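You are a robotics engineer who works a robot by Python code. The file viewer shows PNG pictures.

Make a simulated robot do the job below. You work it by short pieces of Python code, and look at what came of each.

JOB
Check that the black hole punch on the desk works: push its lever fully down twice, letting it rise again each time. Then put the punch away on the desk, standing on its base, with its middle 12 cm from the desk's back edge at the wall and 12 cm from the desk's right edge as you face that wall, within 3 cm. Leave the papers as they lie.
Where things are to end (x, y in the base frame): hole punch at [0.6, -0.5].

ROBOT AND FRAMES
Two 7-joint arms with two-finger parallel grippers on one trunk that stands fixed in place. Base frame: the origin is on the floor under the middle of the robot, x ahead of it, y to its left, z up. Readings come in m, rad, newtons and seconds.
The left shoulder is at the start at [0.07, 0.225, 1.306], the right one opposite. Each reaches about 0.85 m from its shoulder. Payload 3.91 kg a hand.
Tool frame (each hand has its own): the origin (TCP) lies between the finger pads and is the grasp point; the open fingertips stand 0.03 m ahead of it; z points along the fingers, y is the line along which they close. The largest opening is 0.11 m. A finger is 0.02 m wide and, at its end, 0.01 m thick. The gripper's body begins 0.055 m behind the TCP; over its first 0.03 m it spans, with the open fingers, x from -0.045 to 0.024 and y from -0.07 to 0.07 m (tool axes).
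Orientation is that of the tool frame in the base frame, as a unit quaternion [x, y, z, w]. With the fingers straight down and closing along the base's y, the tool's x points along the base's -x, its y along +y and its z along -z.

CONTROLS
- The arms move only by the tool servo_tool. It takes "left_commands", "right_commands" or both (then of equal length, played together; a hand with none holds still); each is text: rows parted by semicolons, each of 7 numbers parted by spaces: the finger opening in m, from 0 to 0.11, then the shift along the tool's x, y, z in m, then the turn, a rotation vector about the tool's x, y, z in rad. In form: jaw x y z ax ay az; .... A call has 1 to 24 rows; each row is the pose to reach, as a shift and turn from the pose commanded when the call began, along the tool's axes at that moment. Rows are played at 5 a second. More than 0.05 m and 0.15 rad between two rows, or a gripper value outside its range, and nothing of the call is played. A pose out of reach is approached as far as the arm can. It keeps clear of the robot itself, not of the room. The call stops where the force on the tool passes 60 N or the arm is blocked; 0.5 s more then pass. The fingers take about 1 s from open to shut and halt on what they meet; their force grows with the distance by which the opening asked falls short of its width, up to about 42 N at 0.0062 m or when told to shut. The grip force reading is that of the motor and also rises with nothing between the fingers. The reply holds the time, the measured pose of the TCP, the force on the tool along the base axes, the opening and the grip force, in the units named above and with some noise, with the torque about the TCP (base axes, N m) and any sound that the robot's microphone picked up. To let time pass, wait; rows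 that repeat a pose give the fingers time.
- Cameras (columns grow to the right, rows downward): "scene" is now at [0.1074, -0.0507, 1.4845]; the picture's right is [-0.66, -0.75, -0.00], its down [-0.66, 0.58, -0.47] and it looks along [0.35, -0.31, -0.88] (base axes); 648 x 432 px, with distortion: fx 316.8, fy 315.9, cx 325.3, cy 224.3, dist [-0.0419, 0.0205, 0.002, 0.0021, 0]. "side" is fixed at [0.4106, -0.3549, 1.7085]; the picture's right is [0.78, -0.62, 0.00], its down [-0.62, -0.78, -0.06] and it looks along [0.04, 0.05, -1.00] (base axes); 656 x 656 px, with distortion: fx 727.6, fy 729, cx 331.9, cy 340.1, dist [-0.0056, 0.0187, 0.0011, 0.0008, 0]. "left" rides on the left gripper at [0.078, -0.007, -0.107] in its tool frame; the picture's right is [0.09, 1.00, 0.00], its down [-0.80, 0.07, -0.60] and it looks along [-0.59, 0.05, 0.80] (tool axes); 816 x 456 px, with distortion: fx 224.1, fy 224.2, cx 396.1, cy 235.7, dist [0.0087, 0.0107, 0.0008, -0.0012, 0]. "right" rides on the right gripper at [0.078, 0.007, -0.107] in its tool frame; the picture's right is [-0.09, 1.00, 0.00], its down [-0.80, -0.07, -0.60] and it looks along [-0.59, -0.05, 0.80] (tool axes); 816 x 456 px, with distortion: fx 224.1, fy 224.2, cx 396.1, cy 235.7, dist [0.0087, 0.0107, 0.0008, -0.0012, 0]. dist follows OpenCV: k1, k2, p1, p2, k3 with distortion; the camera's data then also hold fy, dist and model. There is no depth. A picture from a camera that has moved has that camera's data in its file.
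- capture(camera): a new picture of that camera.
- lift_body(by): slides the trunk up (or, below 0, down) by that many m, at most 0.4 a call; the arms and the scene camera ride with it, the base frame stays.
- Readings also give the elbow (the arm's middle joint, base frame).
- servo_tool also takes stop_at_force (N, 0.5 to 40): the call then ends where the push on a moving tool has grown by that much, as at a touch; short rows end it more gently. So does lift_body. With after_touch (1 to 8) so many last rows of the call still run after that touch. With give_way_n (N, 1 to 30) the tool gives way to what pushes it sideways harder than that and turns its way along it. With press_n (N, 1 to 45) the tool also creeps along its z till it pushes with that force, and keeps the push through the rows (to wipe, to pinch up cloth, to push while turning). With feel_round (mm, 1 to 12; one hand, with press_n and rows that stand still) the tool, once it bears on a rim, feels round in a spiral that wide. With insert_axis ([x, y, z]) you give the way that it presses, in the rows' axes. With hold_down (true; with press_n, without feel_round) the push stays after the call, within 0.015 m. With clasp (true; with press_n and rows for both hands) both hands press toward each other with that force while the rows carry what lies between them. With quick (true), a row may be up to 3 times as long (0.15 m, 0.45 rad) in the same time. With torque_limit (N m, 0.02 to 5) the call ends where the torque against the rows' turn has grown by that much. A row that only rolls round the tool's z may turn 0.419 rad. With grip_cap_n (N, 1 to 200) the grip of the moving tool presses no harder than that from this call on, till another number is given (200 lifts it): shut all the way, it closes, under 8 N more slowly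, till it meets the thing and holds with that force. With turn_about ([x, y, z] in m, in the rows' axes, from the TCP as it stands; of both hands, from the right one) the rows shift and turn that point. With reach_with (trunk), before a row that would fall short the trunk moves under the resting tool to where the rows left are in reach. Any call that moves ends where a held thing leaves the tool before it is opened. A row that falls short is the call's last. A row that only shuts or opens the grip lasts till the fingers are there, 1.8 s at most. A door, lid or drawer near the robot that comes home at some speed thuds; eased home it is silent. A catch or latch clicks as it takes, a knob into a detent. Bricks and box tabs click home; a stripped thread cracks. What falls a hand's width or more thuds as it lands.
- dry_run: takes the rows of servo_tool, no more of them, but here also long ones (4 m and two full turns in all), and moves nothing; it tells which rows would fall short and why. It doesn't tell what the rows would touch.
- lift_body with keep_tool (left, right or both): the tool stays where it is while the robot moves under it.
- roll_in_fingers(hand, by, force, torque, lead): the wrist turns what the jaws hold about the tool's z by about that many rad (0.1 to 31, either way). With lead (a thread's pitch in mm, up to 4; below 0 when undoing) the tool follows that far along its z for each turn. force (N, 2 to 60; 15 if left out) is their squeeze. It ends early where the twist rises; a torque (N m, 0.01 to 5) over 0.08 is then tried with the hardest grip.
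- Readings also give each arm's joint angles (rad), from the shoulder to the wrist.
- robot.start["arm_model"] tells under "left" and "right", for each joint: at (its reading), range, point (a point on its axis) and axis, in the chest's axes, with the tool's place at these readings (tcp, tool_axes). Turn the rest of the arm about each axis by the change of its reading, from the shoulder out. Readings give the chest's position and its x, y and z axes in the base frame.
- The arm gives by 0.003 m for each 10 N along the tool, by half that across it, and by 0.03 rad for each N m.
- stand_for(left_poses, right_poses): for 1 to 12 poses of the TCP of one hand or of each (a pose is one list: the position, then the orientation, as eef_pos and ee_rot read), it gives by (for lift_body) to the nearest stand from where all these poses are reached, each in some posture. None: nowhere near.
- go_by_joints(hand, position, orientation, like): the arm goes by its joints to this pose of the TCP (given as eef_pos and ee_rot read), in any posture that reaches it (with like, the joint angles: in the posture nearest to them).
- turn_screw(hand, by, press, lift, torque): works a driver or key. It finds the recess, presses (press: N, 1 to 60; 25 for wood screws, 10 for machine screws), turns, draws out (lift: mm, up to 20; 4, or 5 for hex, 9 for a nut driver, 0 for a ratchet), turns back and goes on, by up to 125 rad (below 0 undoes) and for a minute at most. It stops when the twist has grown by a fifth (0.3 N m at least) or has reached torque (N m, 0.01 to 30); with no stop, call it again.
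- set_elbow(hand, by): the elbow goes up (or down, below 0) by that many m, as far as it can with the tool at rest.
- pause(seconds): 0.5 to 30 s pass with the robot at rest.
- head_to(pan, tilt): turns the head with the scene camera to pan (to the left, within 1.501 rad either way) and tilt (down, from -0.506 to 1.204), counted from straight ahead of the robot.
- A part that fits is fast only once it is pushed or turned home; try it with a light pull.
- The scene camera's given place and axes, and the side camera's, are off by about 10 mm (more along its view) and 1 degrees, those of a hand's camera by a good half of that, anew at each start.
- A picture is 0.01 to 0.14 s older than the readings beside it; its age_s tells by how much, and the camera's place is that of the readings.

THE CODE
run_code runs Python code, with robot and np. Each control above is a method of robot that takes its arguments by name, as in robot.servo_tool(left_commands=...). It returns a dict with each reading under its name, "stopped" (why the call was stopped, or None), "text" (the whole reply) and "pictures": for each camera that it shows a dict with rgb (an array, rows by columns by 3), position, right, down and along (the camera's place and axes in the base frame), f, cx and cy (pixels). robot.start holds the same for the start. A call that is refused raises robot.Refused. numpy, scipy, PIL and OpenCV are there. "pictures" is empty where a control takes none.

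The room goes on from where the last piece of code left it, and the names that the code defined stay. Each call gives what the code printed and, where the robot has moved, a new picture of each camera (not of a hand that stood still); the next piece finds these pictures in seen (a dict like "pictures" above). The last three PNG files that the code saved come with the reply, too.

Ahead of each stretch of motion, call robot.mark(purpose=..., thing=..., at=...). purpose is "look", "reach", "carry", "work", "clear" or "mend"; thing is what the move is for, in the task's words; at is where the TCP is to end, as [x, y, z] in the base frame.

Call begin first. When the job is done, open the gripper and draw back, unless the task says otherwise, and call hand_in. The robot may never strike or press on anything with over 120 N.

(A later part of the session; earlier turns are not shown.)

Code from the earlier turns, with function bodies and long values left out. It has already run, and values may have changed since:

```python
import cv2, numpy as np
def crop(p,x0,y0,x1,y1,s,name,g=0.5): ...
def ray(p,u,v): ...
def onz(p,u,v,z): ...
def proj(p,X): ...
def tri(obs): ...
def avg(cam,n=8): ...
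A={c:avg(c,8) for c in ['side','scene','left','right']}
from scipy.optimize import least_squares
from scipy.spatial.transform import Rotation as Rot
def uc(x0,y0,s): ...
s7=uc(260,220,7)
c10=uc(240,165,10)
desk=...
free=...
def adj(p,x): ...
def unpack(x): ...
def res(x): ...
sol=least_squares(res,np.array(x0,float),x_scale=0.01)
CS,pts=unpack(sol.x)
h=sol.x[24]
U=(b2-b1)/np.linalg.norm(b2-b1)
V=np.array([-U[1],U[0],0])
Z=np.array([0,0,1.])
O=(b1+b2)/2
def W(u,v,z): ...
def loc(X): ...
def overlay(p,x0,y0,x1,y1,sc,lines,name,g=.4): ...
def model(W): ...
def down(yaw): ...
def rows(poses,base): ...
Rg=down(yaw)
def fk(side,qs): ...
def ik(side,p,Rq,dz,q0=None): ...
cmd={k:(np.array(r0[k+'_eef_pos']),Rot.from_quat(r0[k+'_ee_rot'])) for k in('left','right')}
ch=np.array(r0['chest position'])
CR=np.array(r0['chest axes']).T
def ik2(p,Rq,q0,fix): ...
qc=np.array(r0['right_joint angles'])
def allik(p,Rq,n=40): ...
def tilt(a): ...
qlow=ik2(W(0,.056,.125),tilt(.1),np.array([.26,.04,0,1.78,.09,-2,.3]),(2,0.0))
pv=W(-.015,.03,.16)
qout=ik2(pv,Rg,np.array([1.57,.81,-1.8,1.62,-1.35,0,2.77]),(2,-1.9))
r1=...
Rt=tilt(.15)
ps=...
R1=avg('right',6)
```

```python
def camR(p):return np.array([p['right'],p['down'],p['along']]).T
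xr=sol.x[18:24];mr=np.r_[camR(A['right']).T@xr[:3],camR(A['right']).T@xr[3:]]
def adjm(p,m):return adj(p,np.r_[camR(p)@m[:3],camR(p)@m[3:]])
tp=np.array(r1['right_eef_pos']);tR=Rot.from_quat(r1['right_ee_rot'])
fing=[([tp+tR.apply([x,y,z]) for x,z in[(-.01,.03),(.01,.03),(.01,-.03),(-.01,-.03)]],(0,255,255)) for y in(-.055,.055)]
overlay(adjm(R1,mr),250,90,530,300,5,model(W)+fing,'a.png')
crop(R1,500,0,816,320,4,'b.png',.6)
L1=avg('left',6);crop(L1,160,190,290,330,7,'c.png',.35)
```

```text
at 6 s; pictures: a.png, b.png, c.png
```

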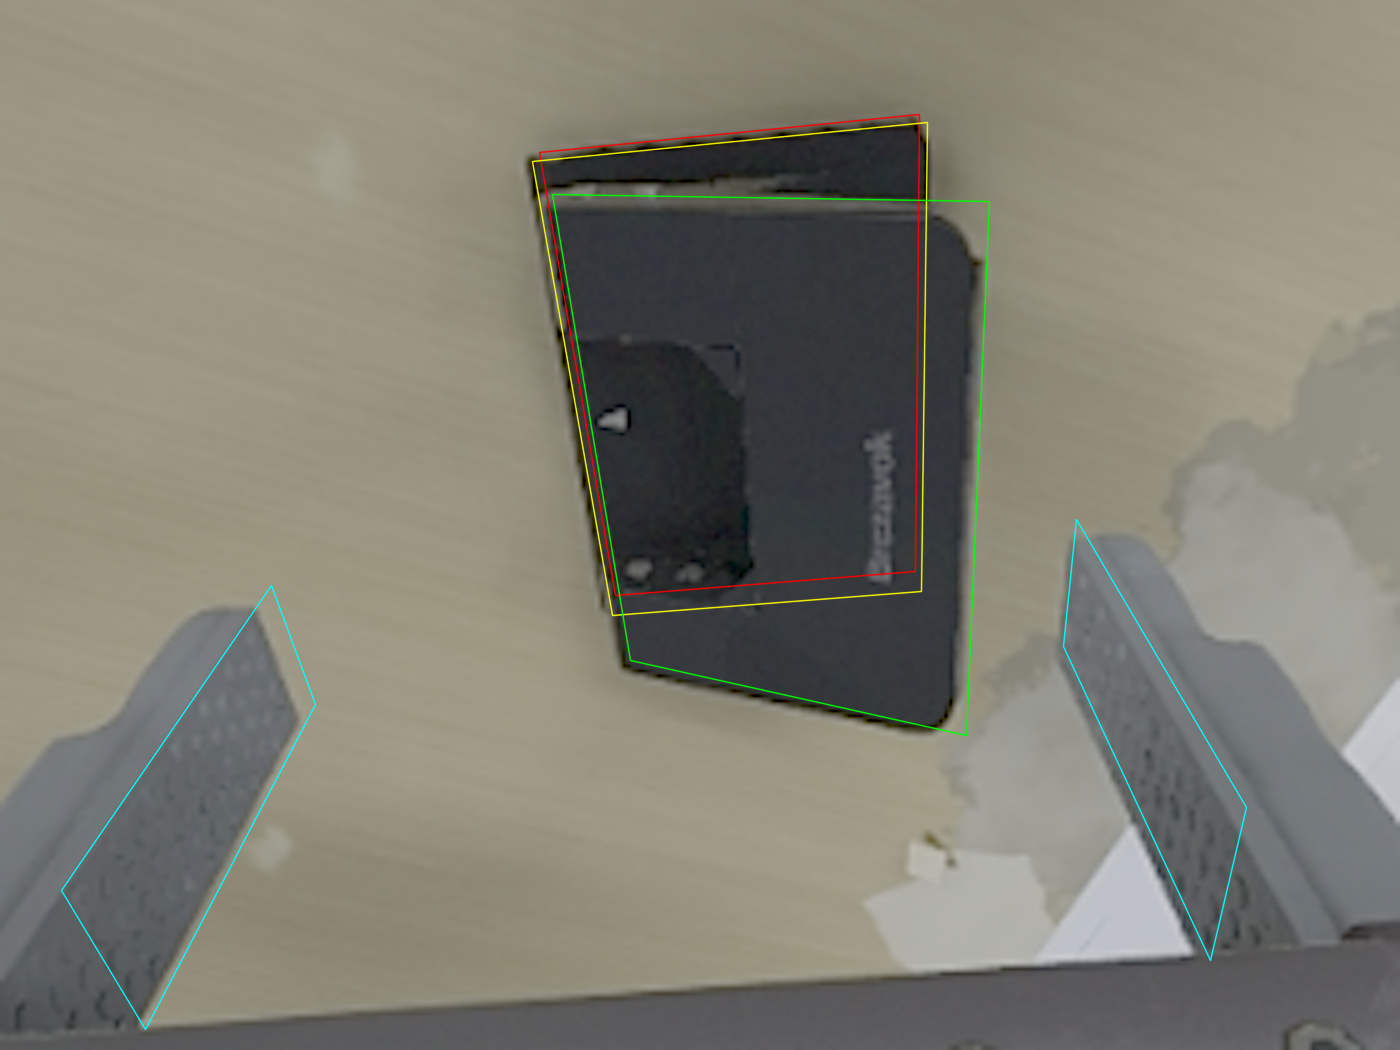

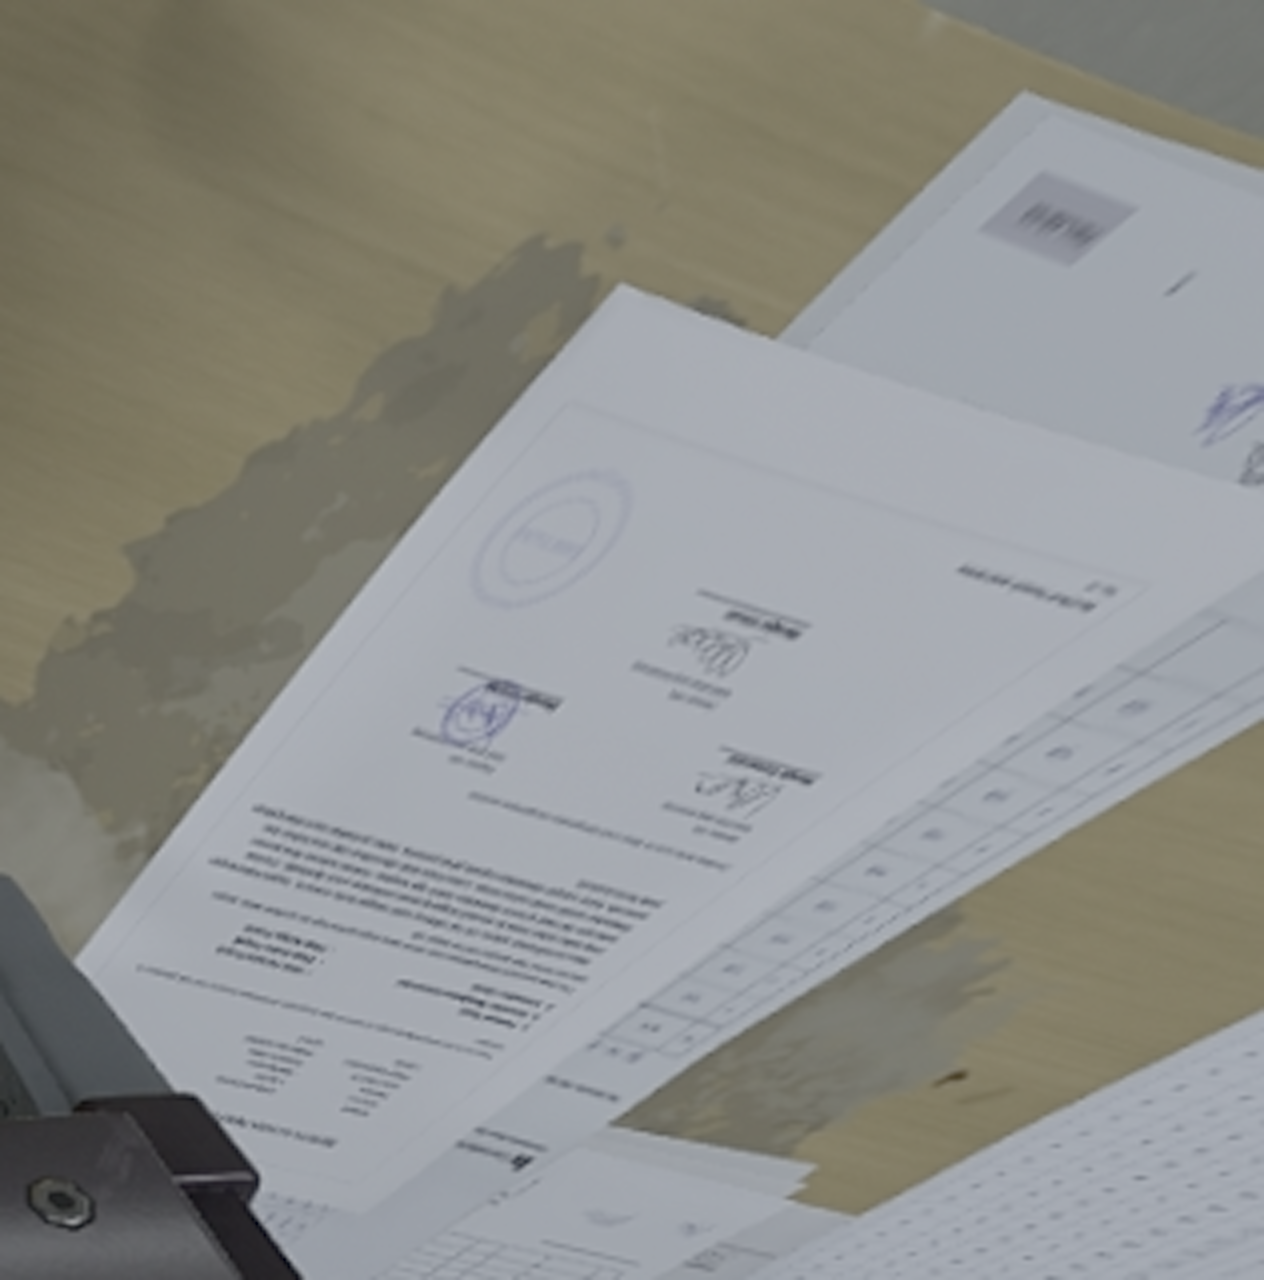

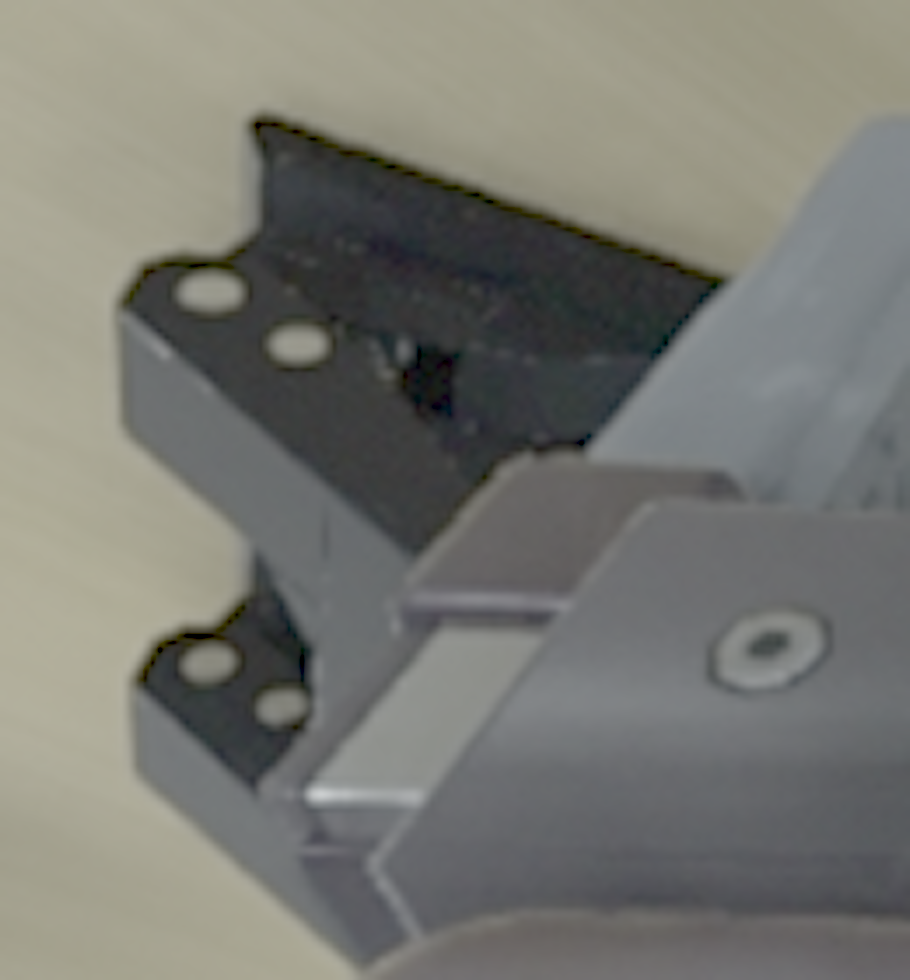

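```python
ra=uc(250,90,5);rb=uc(500,0,4);lc=uc(160,190,7)
A['R1']=R1;A['L1']=L1
desk['m3']['R1']=ra(336,168);desk['m1']['R1']=ra(266,849);desk['m5']['R1']=ra(863,902)
desk['p1']['R1']=rb(620,282);desk['p2']['R1']=rb(1025,90);desk['m6']['R1']=rb(953,1077)
free['riv1']['L1']=lc(211,291);free['riv2']['L1']=lc(299,344);free['riv3']['L1']=lc(209,662);free['riv4']['L1']=lc(283,706)
free['riv3']['R1']=ra(638,569);free['riv4']['R1']=ra(690,572);free['arrow']['R1']=ra(616,419)
free['logo']=dict(side=s7(455,308),scene=c10(339,373),R1=ra(879,510))
grp={'side':0,'scene':1,'left':2,'L1':2,'right':3,'R1':3}
def unpack(x):
    cs={k:adjm(A[k],x[6*i:6*i+6]) for k,i in grp.items()}
    h=x[24];pts={};j=25
    for k in desk: pts[k]=np.array([x[j],x[j+1],h]);j+=2
    for k in free: pts[k]=x[j:j+3];j+=3
    for k in('left','L1','right','R1'): cs[k]=adj(cs[k],x[j:j+6]);j+=6
    return cs,pts
def res2(x):
    o=list(res(x));cs,_=unpack(x)
    o+=list((x[-24:].reshape(4,6)/[.001,.001,.001,.002,.002,.002]).ravel())
    for y,uv in[(-.055,ra(276,664)),(.055,ra(1064,597))]:
        o+=list((proj(cs['R1'],tp+tR.apply([0,y,.029]))[0]-uv)/1.5)
    return np.array(o)
x0=[0]*24+[h]
for k in desk:x0+=list(pts[k][:2])
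for k in free:x0+=list(pts.get(k,W(0,.065,.069)))
x0+=[0]*24
sol2=least_squares(res2,np.array(x0,float),x_scale=.01)
CS2,pts2=unpack(sol2.x);print(sol2.cost,sol2.x[:24].reshape(4,6),sol2.x[24],np.sqrt(np.linalg.inv(sol2.jac.T@sol2.jac)[24,24]))
for k in free:print(k,loc(pts2[k]))
print(pts2['BR'],pts2['FR'])
h2=sol2.x[24]
print([loc(onz(CS2['R1'],*ra(*uv),h2+.001)) for uv in[(527,156),(918,118),(604,608)]])
print([loc(onz(CS2['side'],*s7(*uv),h2+.002)) for uv in[(272,773),(823,617)]],loc(onz(CS2['L1'],*lc(257,115),h2)))
def onu(p,u_,v_,uu):
    o,d=ray(p,u_,v_);return o+d*(uu-(o-O)@U)/(d@U)
uu=loc(pts2['riv1'])[0]+.0005
for n,uv in[('top0',(120,305)),('top1',(410,555)),('base top',(262,155)),('base top2',(560,290)),('brk',(640,358)),('flange low',(460,470))]:print(n,loc(onu(CS2['L1'],*lc(*uv),uu)))
print('tip',loc(onz(CS2['R1'],*ra(965,500),h2+.076)),loc(onz(CS2['side'],*s7(430,217),h2+.076)))
```

```text
23.184910972877393 [[ 0.0049  0.0013 -0.0043 -0.0018 -0.0013  0.0001]
 [ 0.0041  0.0057 -0.0016  0.0036  0.0037  0.0089]
 [-0.0067  0.0028  0.0023  0.0003 -0.0008 -0.0004]
 [ 0.0075 -0.0035  0.0004  0.0085  0.0055  0.005 ]] 0.7492060216893118 0.0020452834330670997
riv1 [-0.0525  0.0146  0.0337]
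riv2 [-0.0521  0.0267  0.0373]
riv3 [0.0273 0.0139 0.0342]
riv4 [0.0276 0.0259 0.0378]
arrow [-0.0004  0.0111  0.0122]
logo [0.0011 0.0654 0.0692]
[ 0.5994 -0.6687  0.7492] [ 0.1959 -0.2658  0.7492]
[array([-0.0548, -0.0002,  0.0022]), array([-0.0546,  0.082 ,  0.0022]), array([ 0.0547, -0.0011,  0.0022])]
[array([-0.0544,  0.0004,  0.0032]), array([ 0.0541, -0.0002,  0.0032])] [-0.0539 -0.0006  0.0012]
top0 [-0.052   0.0088  0.0398]
top1 [-0.052   0.0545  0.0633]
base top [-0.052   0.0034  0.0066]
base top2 [-0.052   0.045   0.0128]
brk [-0.052   0.0597  0.0206]
flange low [-0.052   0.0519  0.049 ]
tip [-0.0033  0.0802  0.0772] [0.0011 0.0805 0.0772]
at 6 s; pictures: none, as the robot has not moved
```

```python
HV,HZ=.0143,.034
def arc(deg):
    a=np.radians(deg);dv,dz=.0487,.034
    return W(0,HV+dv*np.cos(a)+dz*np.sin(a)-.009,HZ-dv*np.sin(a)+dz*np.cos(a)+.03)
def go(poses,**kw):
    r=robot.servo_tool(right_commands=rows(poses,cmd['right']),**kw)
    if r['stopped'] is None: cmd['right']=(np.array(poses[-1][1]),poses[-1][2])
    else: cmd['right']=(np.array(r['right_eef_pos']),Rot.from_quat(r['right_ee_rot']))
    print('t',r['time'],'stop',r['stopped'],'tcp',r['right_eef_pos'],loc(np.array(r['right_eef_pos'])),'aim',loc(np.array(poses[-1][1])),'F',r['right_ft_force'],'T',r['right_ft_torque'],'w',r['right_width'],r['right_gripper_force'])
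    for ln in r['text'].split('\n'):
        if not ln.startswith(('left_','right_','time','trunk','chest','head')):print('  ',ln)
    return r
def bez(P_,n,ease=True):
    out=[]
    for t in np.arange(1,n+1)/n:
        if ease:t=t*t*(3-2*t)
        Q=[np.array(p,float) for p in P_]
        while len(Q)>1:Q=[a*(1-t)+b*t for a,b in zip(Q[:-1],Q[1:])]
        out.append(Q[0])
    return out
top=arc(0)+.006*Z
robot.mark(purpose='reach',thing='hole punch lever',at=[float(x) for x in top])
r2=go([(0,p,Rg) for p in bez([pv,top+.03*Z,top],8)])
if r2['stopped'] is None and r2['right_width']<.01:
    robot.mark(purpose='work',thing='hole punch lever',at=[float(x) for x in arc(27)])
    r3=go([(0,arc(d),Rg) for d in(-2,2,6,10,13,16,19)])
    crop(avg('left',3),160,190,290,330,7,'c.png',.35)
    crop(avg('right',3),280,120,500,300,5,'a.png',.4)
```

```text
t 8.2 stop None tcp [0.4939, -0.2455, 0.8529] [-0.0002  0.053   0.1049] aim [-0.     0.054  0.104] F [0.4, -0.2, -0.3] T [-0.01, -0.03, -0.01] w 0.0002 24.1
   right joints allow a turn about the tool's z of: [0.175, -5.934]
t 9.9 stop None tcp [0.4973, -0.2377, 0.8304] [-0.0001  0.0615  0.0824] aim [-0.      0.0624  0.0803] F [-0.7, -1.1, 4.8] T [0.0, 0.0, -0.02] w 0.0002 24.6
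   right joints allow a turn about the tool's z of: [0.175, -5.934]
at 10 s; pictures: scene, right, side, c.png, a.png
```

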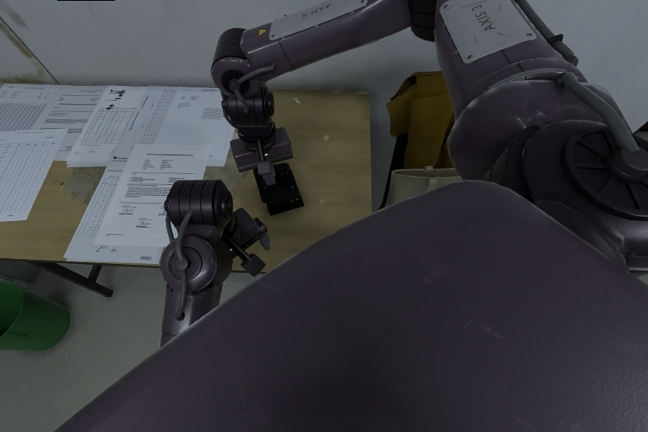

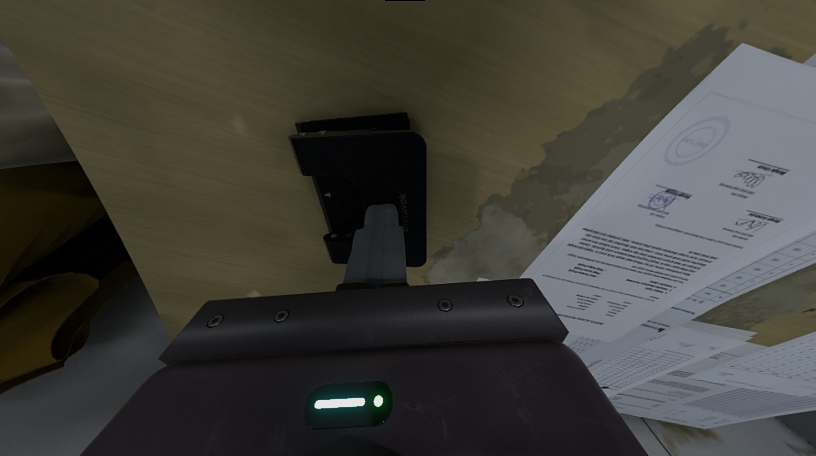

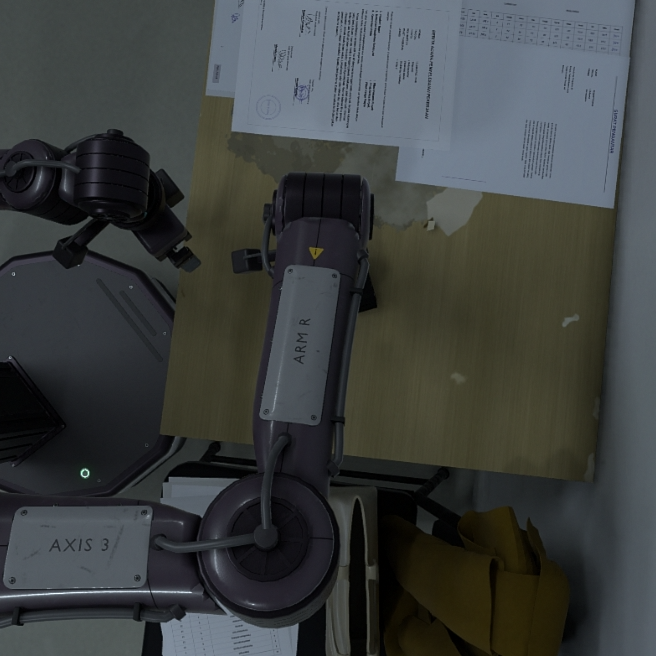

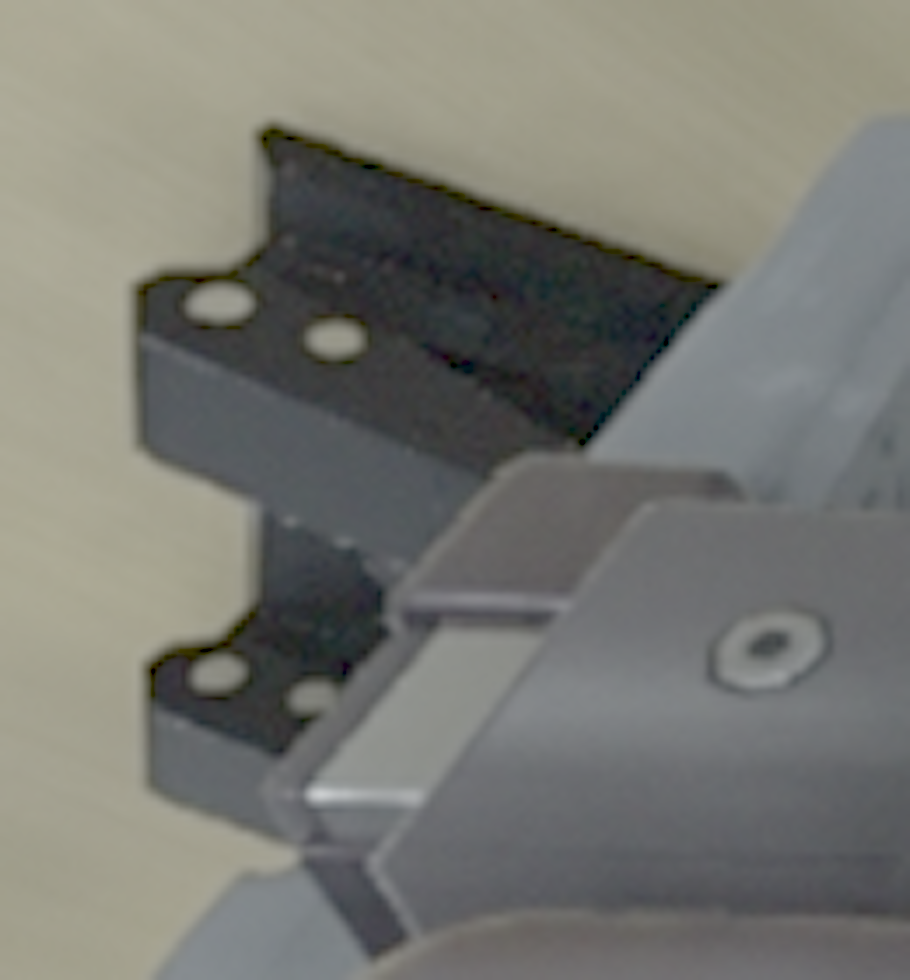

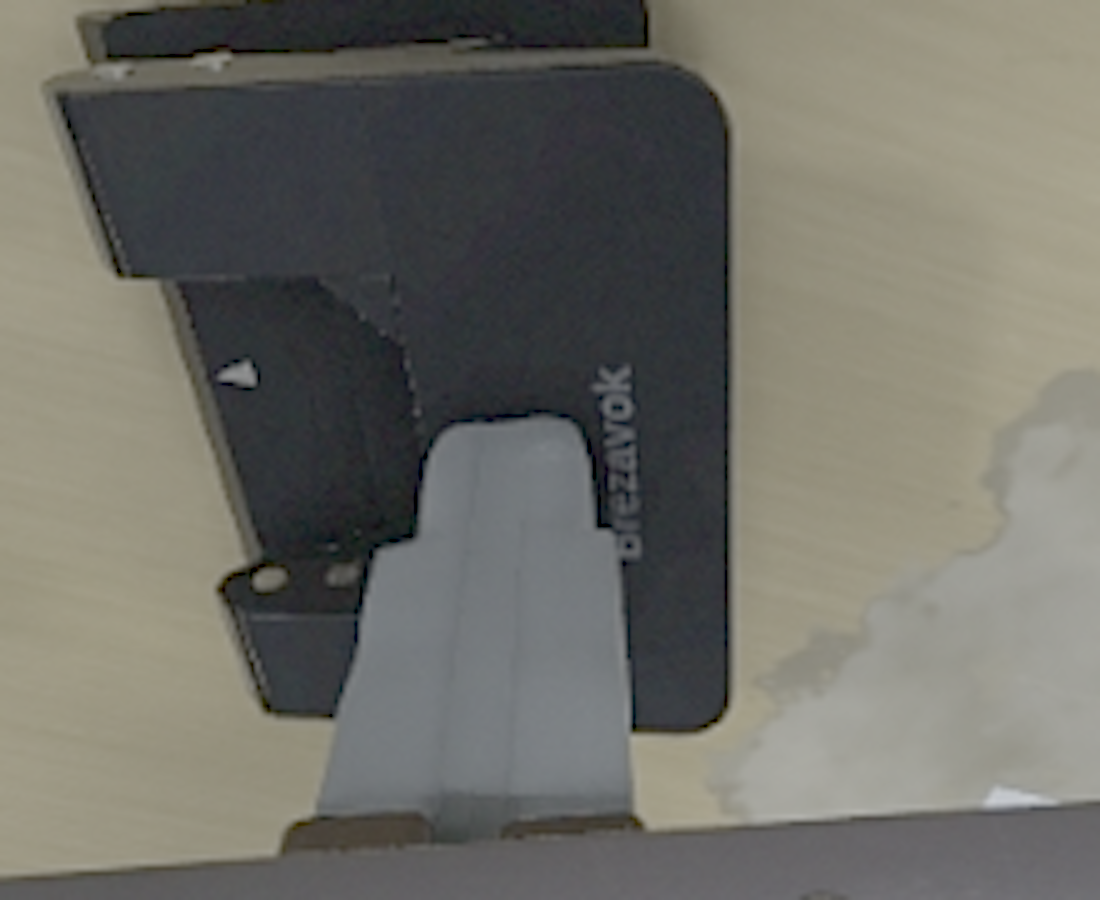

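```python
def leverang(name):
    p=avg('left',3);crop(p,160,190,290,330,7,name,.35);return p
r4=go([(0,arc(d),Rg) for d in range(21,44,2)],stop_at_force=14)
Lp=leverang('c.png');crop(avg('right',3),270,100,490,300,5,'a.png',.4);crop(avg('scene',3),235,140,325,230,10,'b.png',.4)
print(r4['text'])
```

```text
t 12.6 stop stopped in row 11 (right hand): the force on the tool changed by as much as was asked; the commanded pose now lies on the row's line, as far along as the tool got tcp [0.4986, -0.2344, 0.8203] [-0.0001  0.065   0.0723] aim [-0.      0.0641  0.0557] F [-0.7, -1.8, 7.9] T [-0.05, 0.07, 0.02] w 0.0002 24.7
   right joints allow a turn about the tool's z of: [0.175, -5.934]
   heard: thud
   stopped in row 11 (right hand): the force on the tool changed by as much as was asked; the commanded pose now lies on the row's line, as far along as the tool got
time: 12.6
left_eef_pos: [0.3684, -0.0691, 0.8435]
left_ee_rot: [0.0, 1.0, 0.001, 0.0]
left_ft_force: [-0.6, -0.4, 0.1]
left_ft_torque: [0.01, -0.02, -0.01]
left_width: 0.1101
left_gripper_force: 0.1
left_joint angles: [0.164, -0.113, -0.812, 1.773, 0.105, -1.97, 0.723]
left_elbow: [0.1303, 0.1773, 0.911]
right_eef_pos: [0.4986, -0.2344, 0.8203]
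right_ee_rot: [0.195, 0.981, -0.002, 0.0]
right_ft_force: [-0.7, -1.8, 7.9]
right_ft_torque: [-0.05, 0.07, 0.02]
right_width: 0.0002
right_gripper_force: 24.7
right_joint angles: [1.59, 0.731, -1.993, 1.574, -1.164, 0.007, 2.805]
right_elbow: [0.3047, -0.4115, 1.2012]
right joints allow a turn about the tool's z of: [0.175, -5.934]
trunk travel left (down, up): [-0.699, 0.241]
chest position: [0.0042, -0.0012, 1.2032]
chest axes: [[1.0, 0.0, -0.0027], [0.0, 1.0, 0.0013], [0.0027, -0.0013, 1.0]]
head pan, tilt: [-0.723, 1.079]
heard: thud
stopped in row 11 (right hand): the force on the tool changed by as much as was asked; the commanded pose now lies on the row's line, as far along as the tool got
at 13 s; pictures: scene, right, side, c.png, a.png, b.png
```

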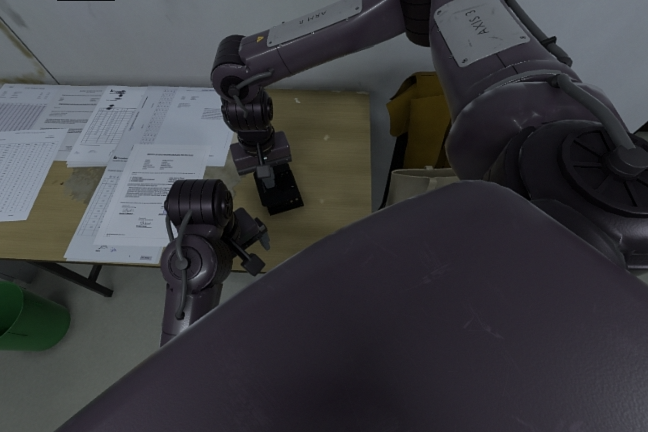

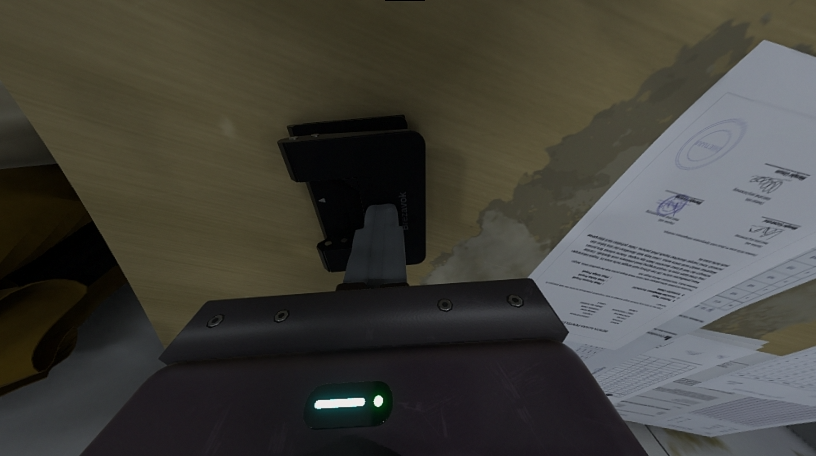

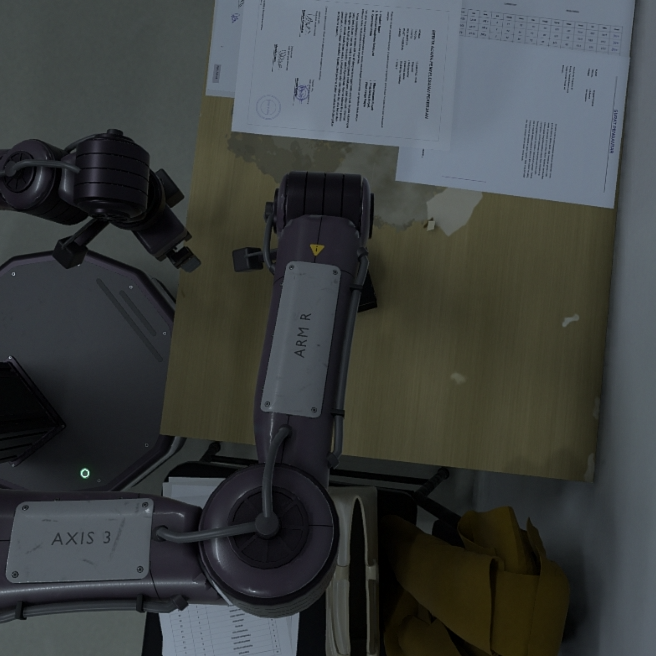

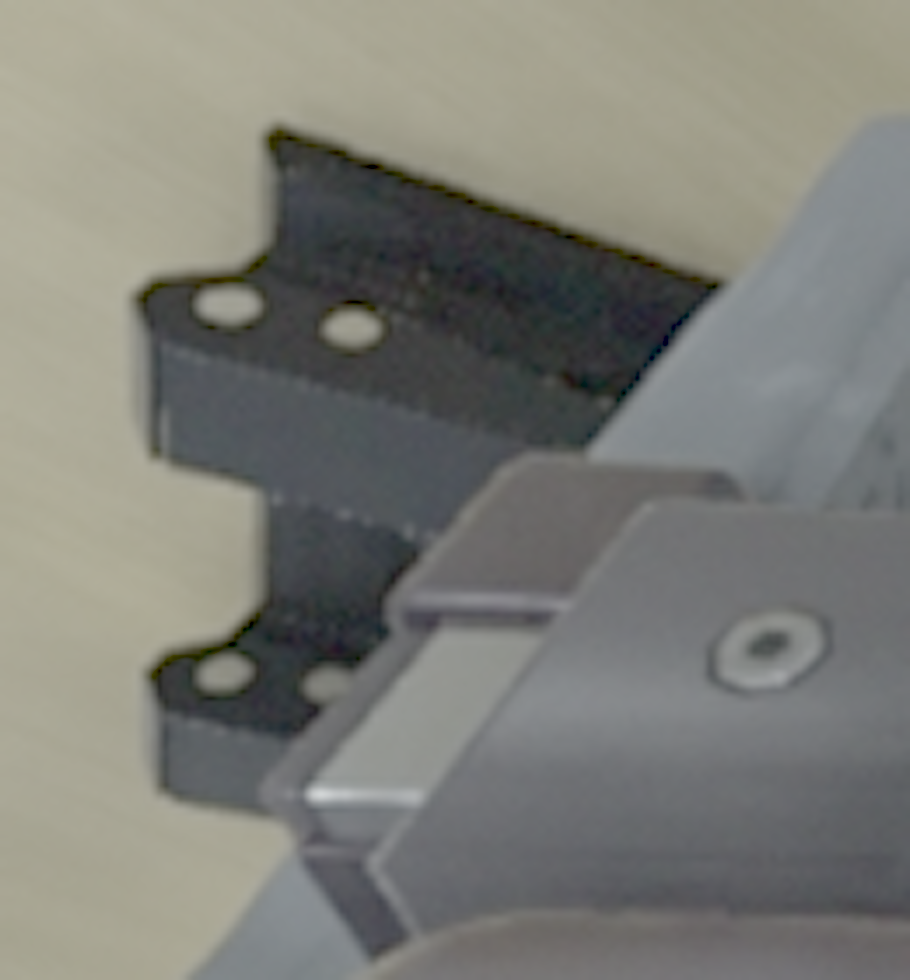

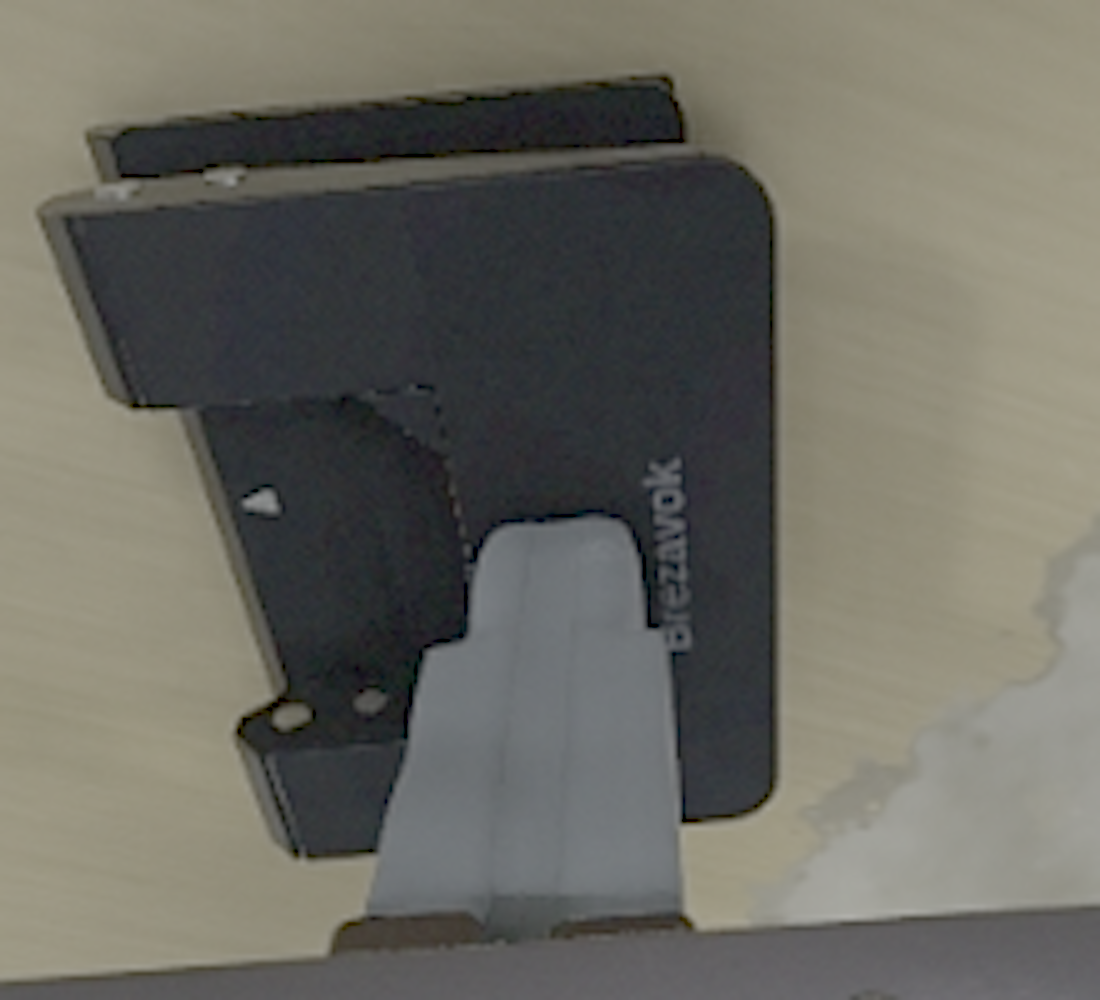

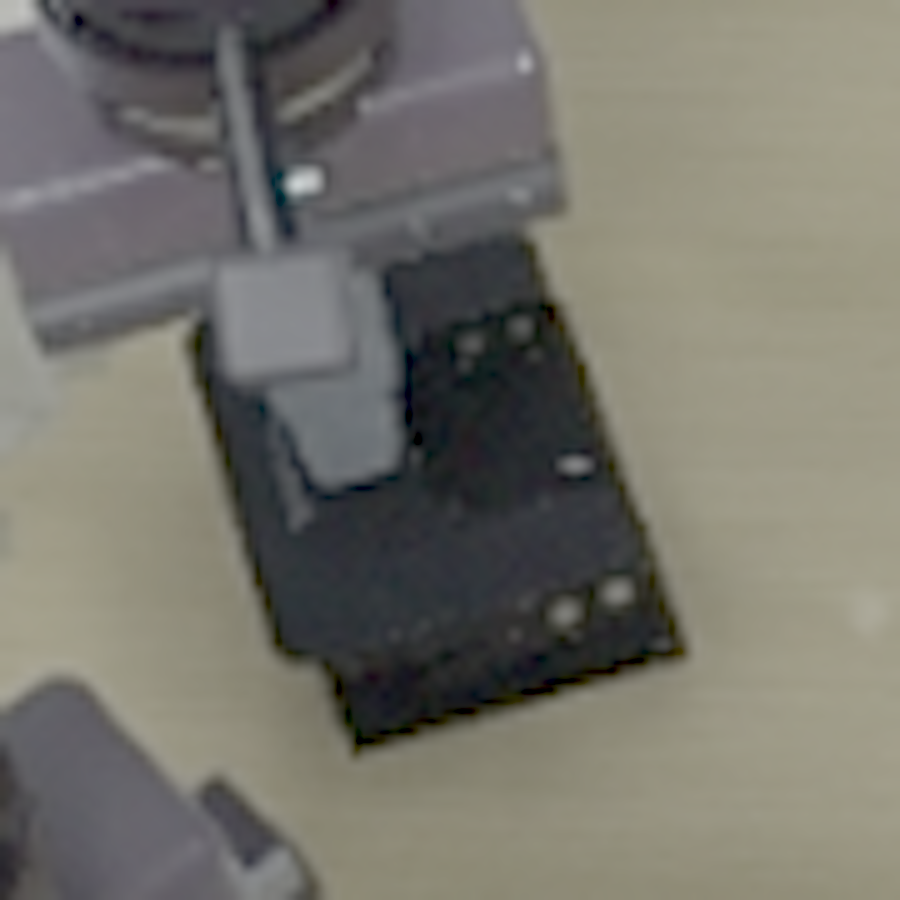

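```python
cmd['right']=(W(0,.0647,.070),Rg)
top=arc(0)+.005*Z
robot.mark(purpose='work',thing='hole punch lever',at=[float(x) for x in top])
r5=go([(0,arc(d),Rg) for d in(25,19,12,5,0)]+[(0,top,Rg)])
Lp=leverang('c.png');crop(avg('right',3),270,100,490,300,5,'a.png',.4);crop(avg('scene',3),235,140,325,230,10,'b.png',.4)
```

```text
t 14.3 stop None tcp [0.4931, -0.2426, 0.8506] [-0.0021  0.0554  0.1026] aim [-0.     0.054  0.103] F [-0.2, 0.0, 0.4] T [-0.02, -0.04, 0.02] w 0.0002 24.4
   right joints allow a turn about the tool's z of: [0.175, -5.934]
at 14 s; pictures: scene, right, side, c.png, a.png, b.png
```

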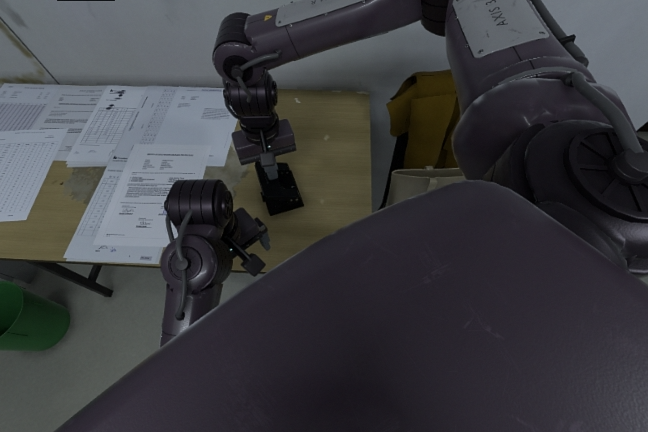

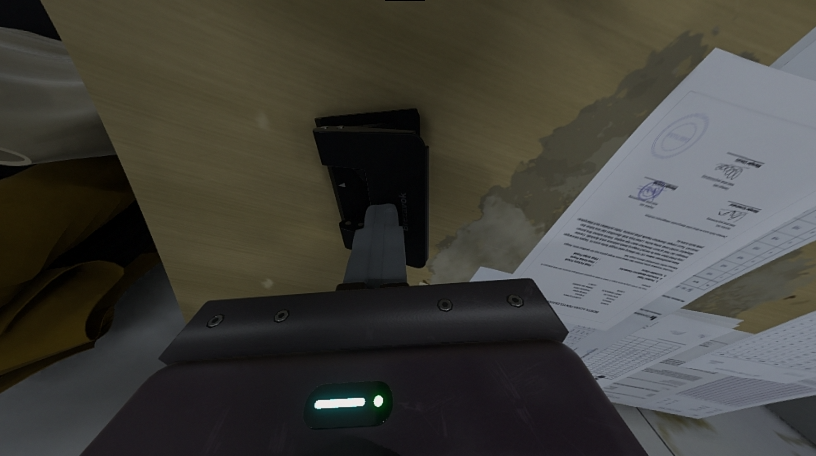

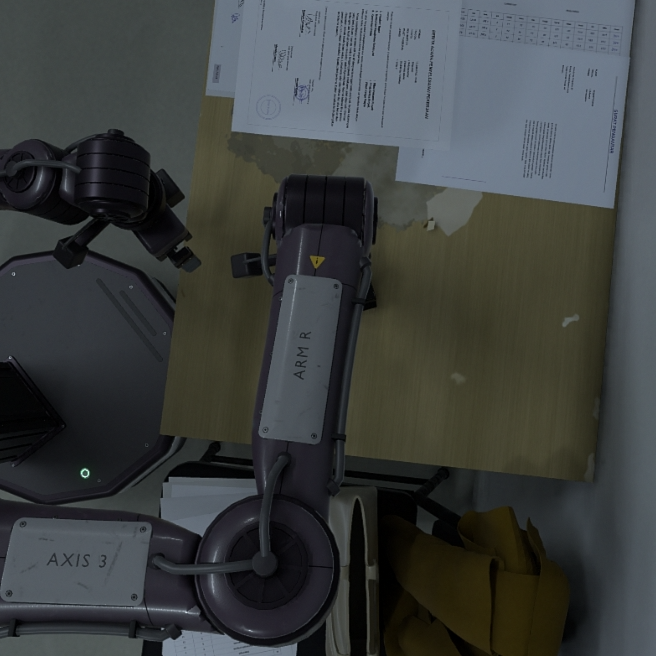

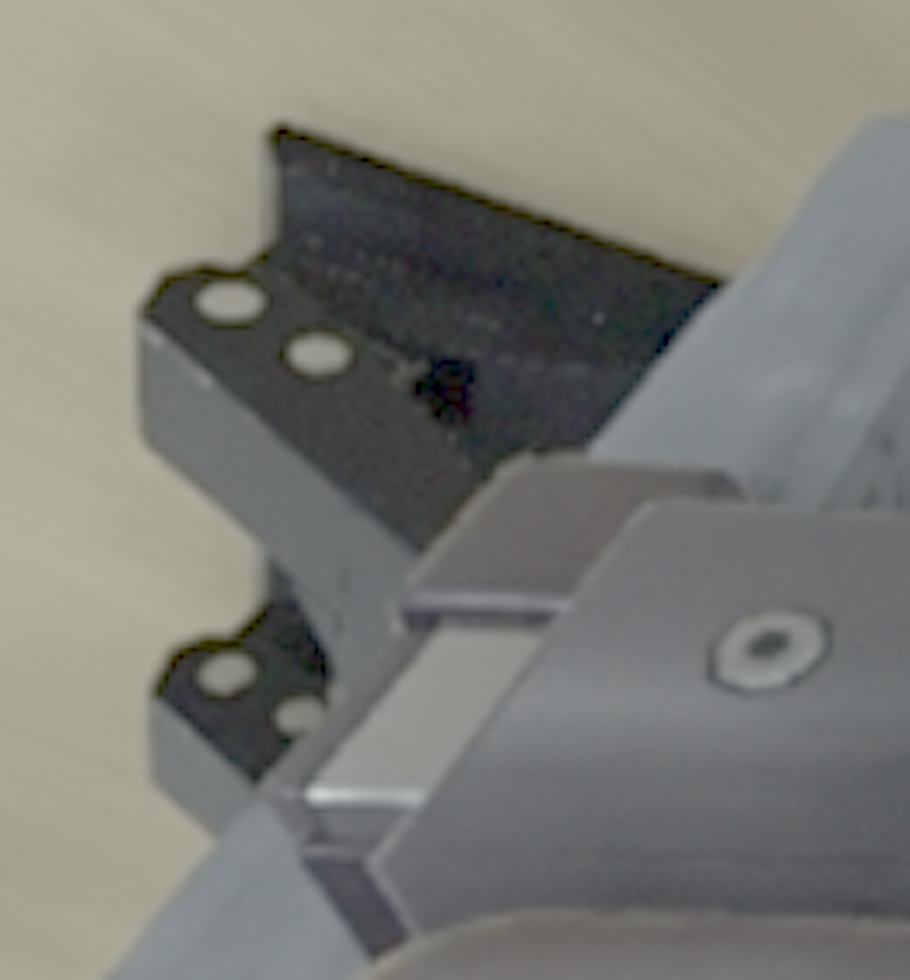

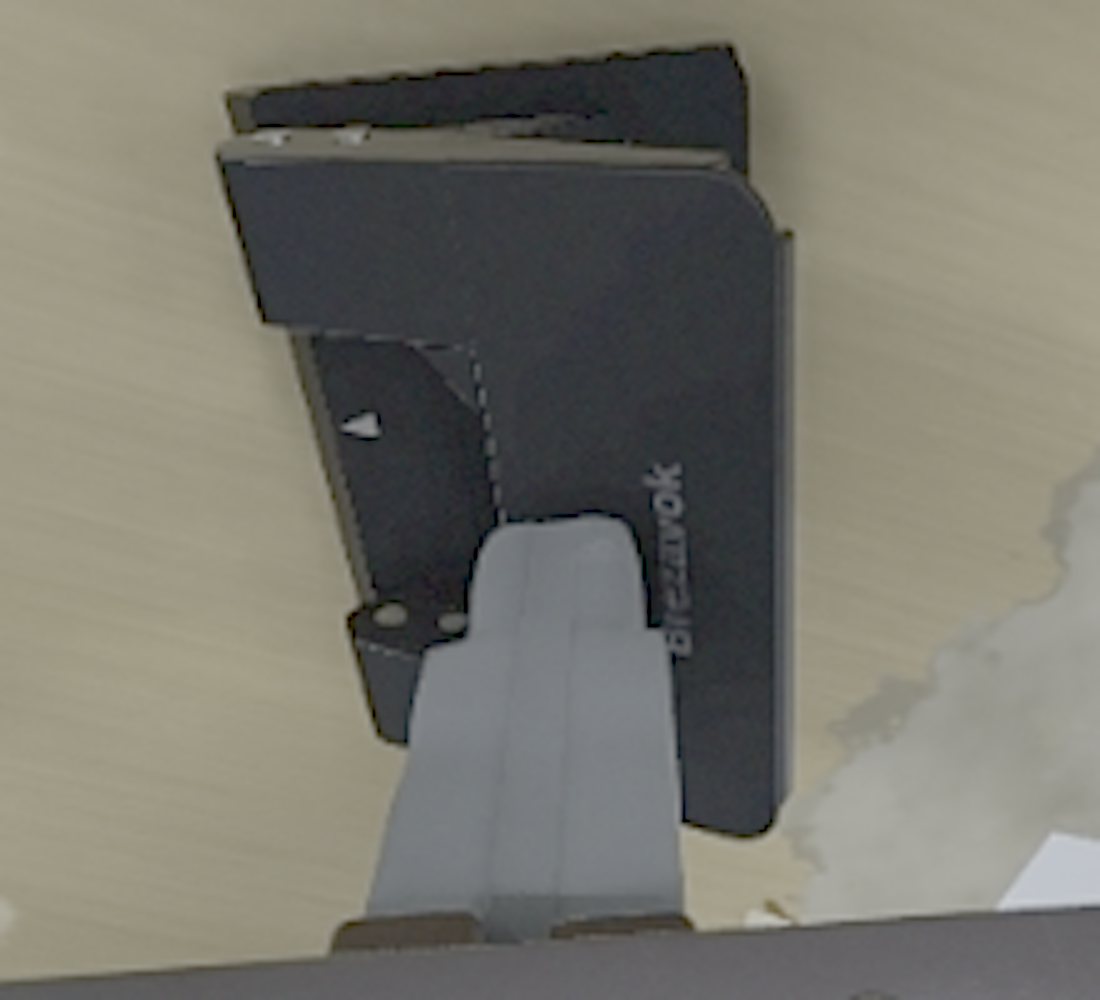

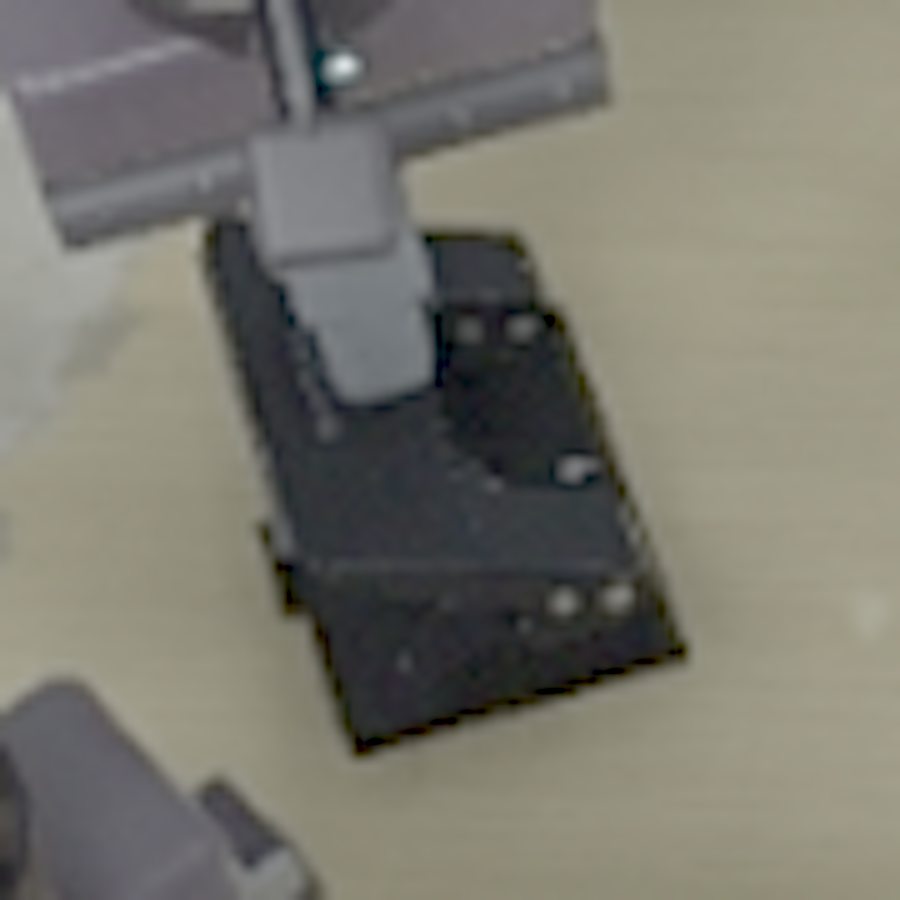

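```python
robot.mark(purpose='work',thing='hole punch lever',at=[float(x) for x in arc(30)])
r6=go([(0,arc(d),Rg) for d in(-1,5,12,19,25,30,34,37,38)])
Lp=leverang('c.png');crop(avg('right',3),270,100,490,300,5,'a.png',.4)
```

```text
t 16.4 stop None tcp [0.4993, -0.2341, 0.8181] [0.0004 0.0656 0.0701] aim [-0.      0.0646  0.0608] F [-3.1, -3.3, 25.7] T [-0.15, 0.24, -0.01] w 0.0002 25.0
   right joints allow a turn about the tool's z of: [0.175, -5.934]
   heard: thud
at 16 s; pictures: scene, right, side, c.png, a.png
```

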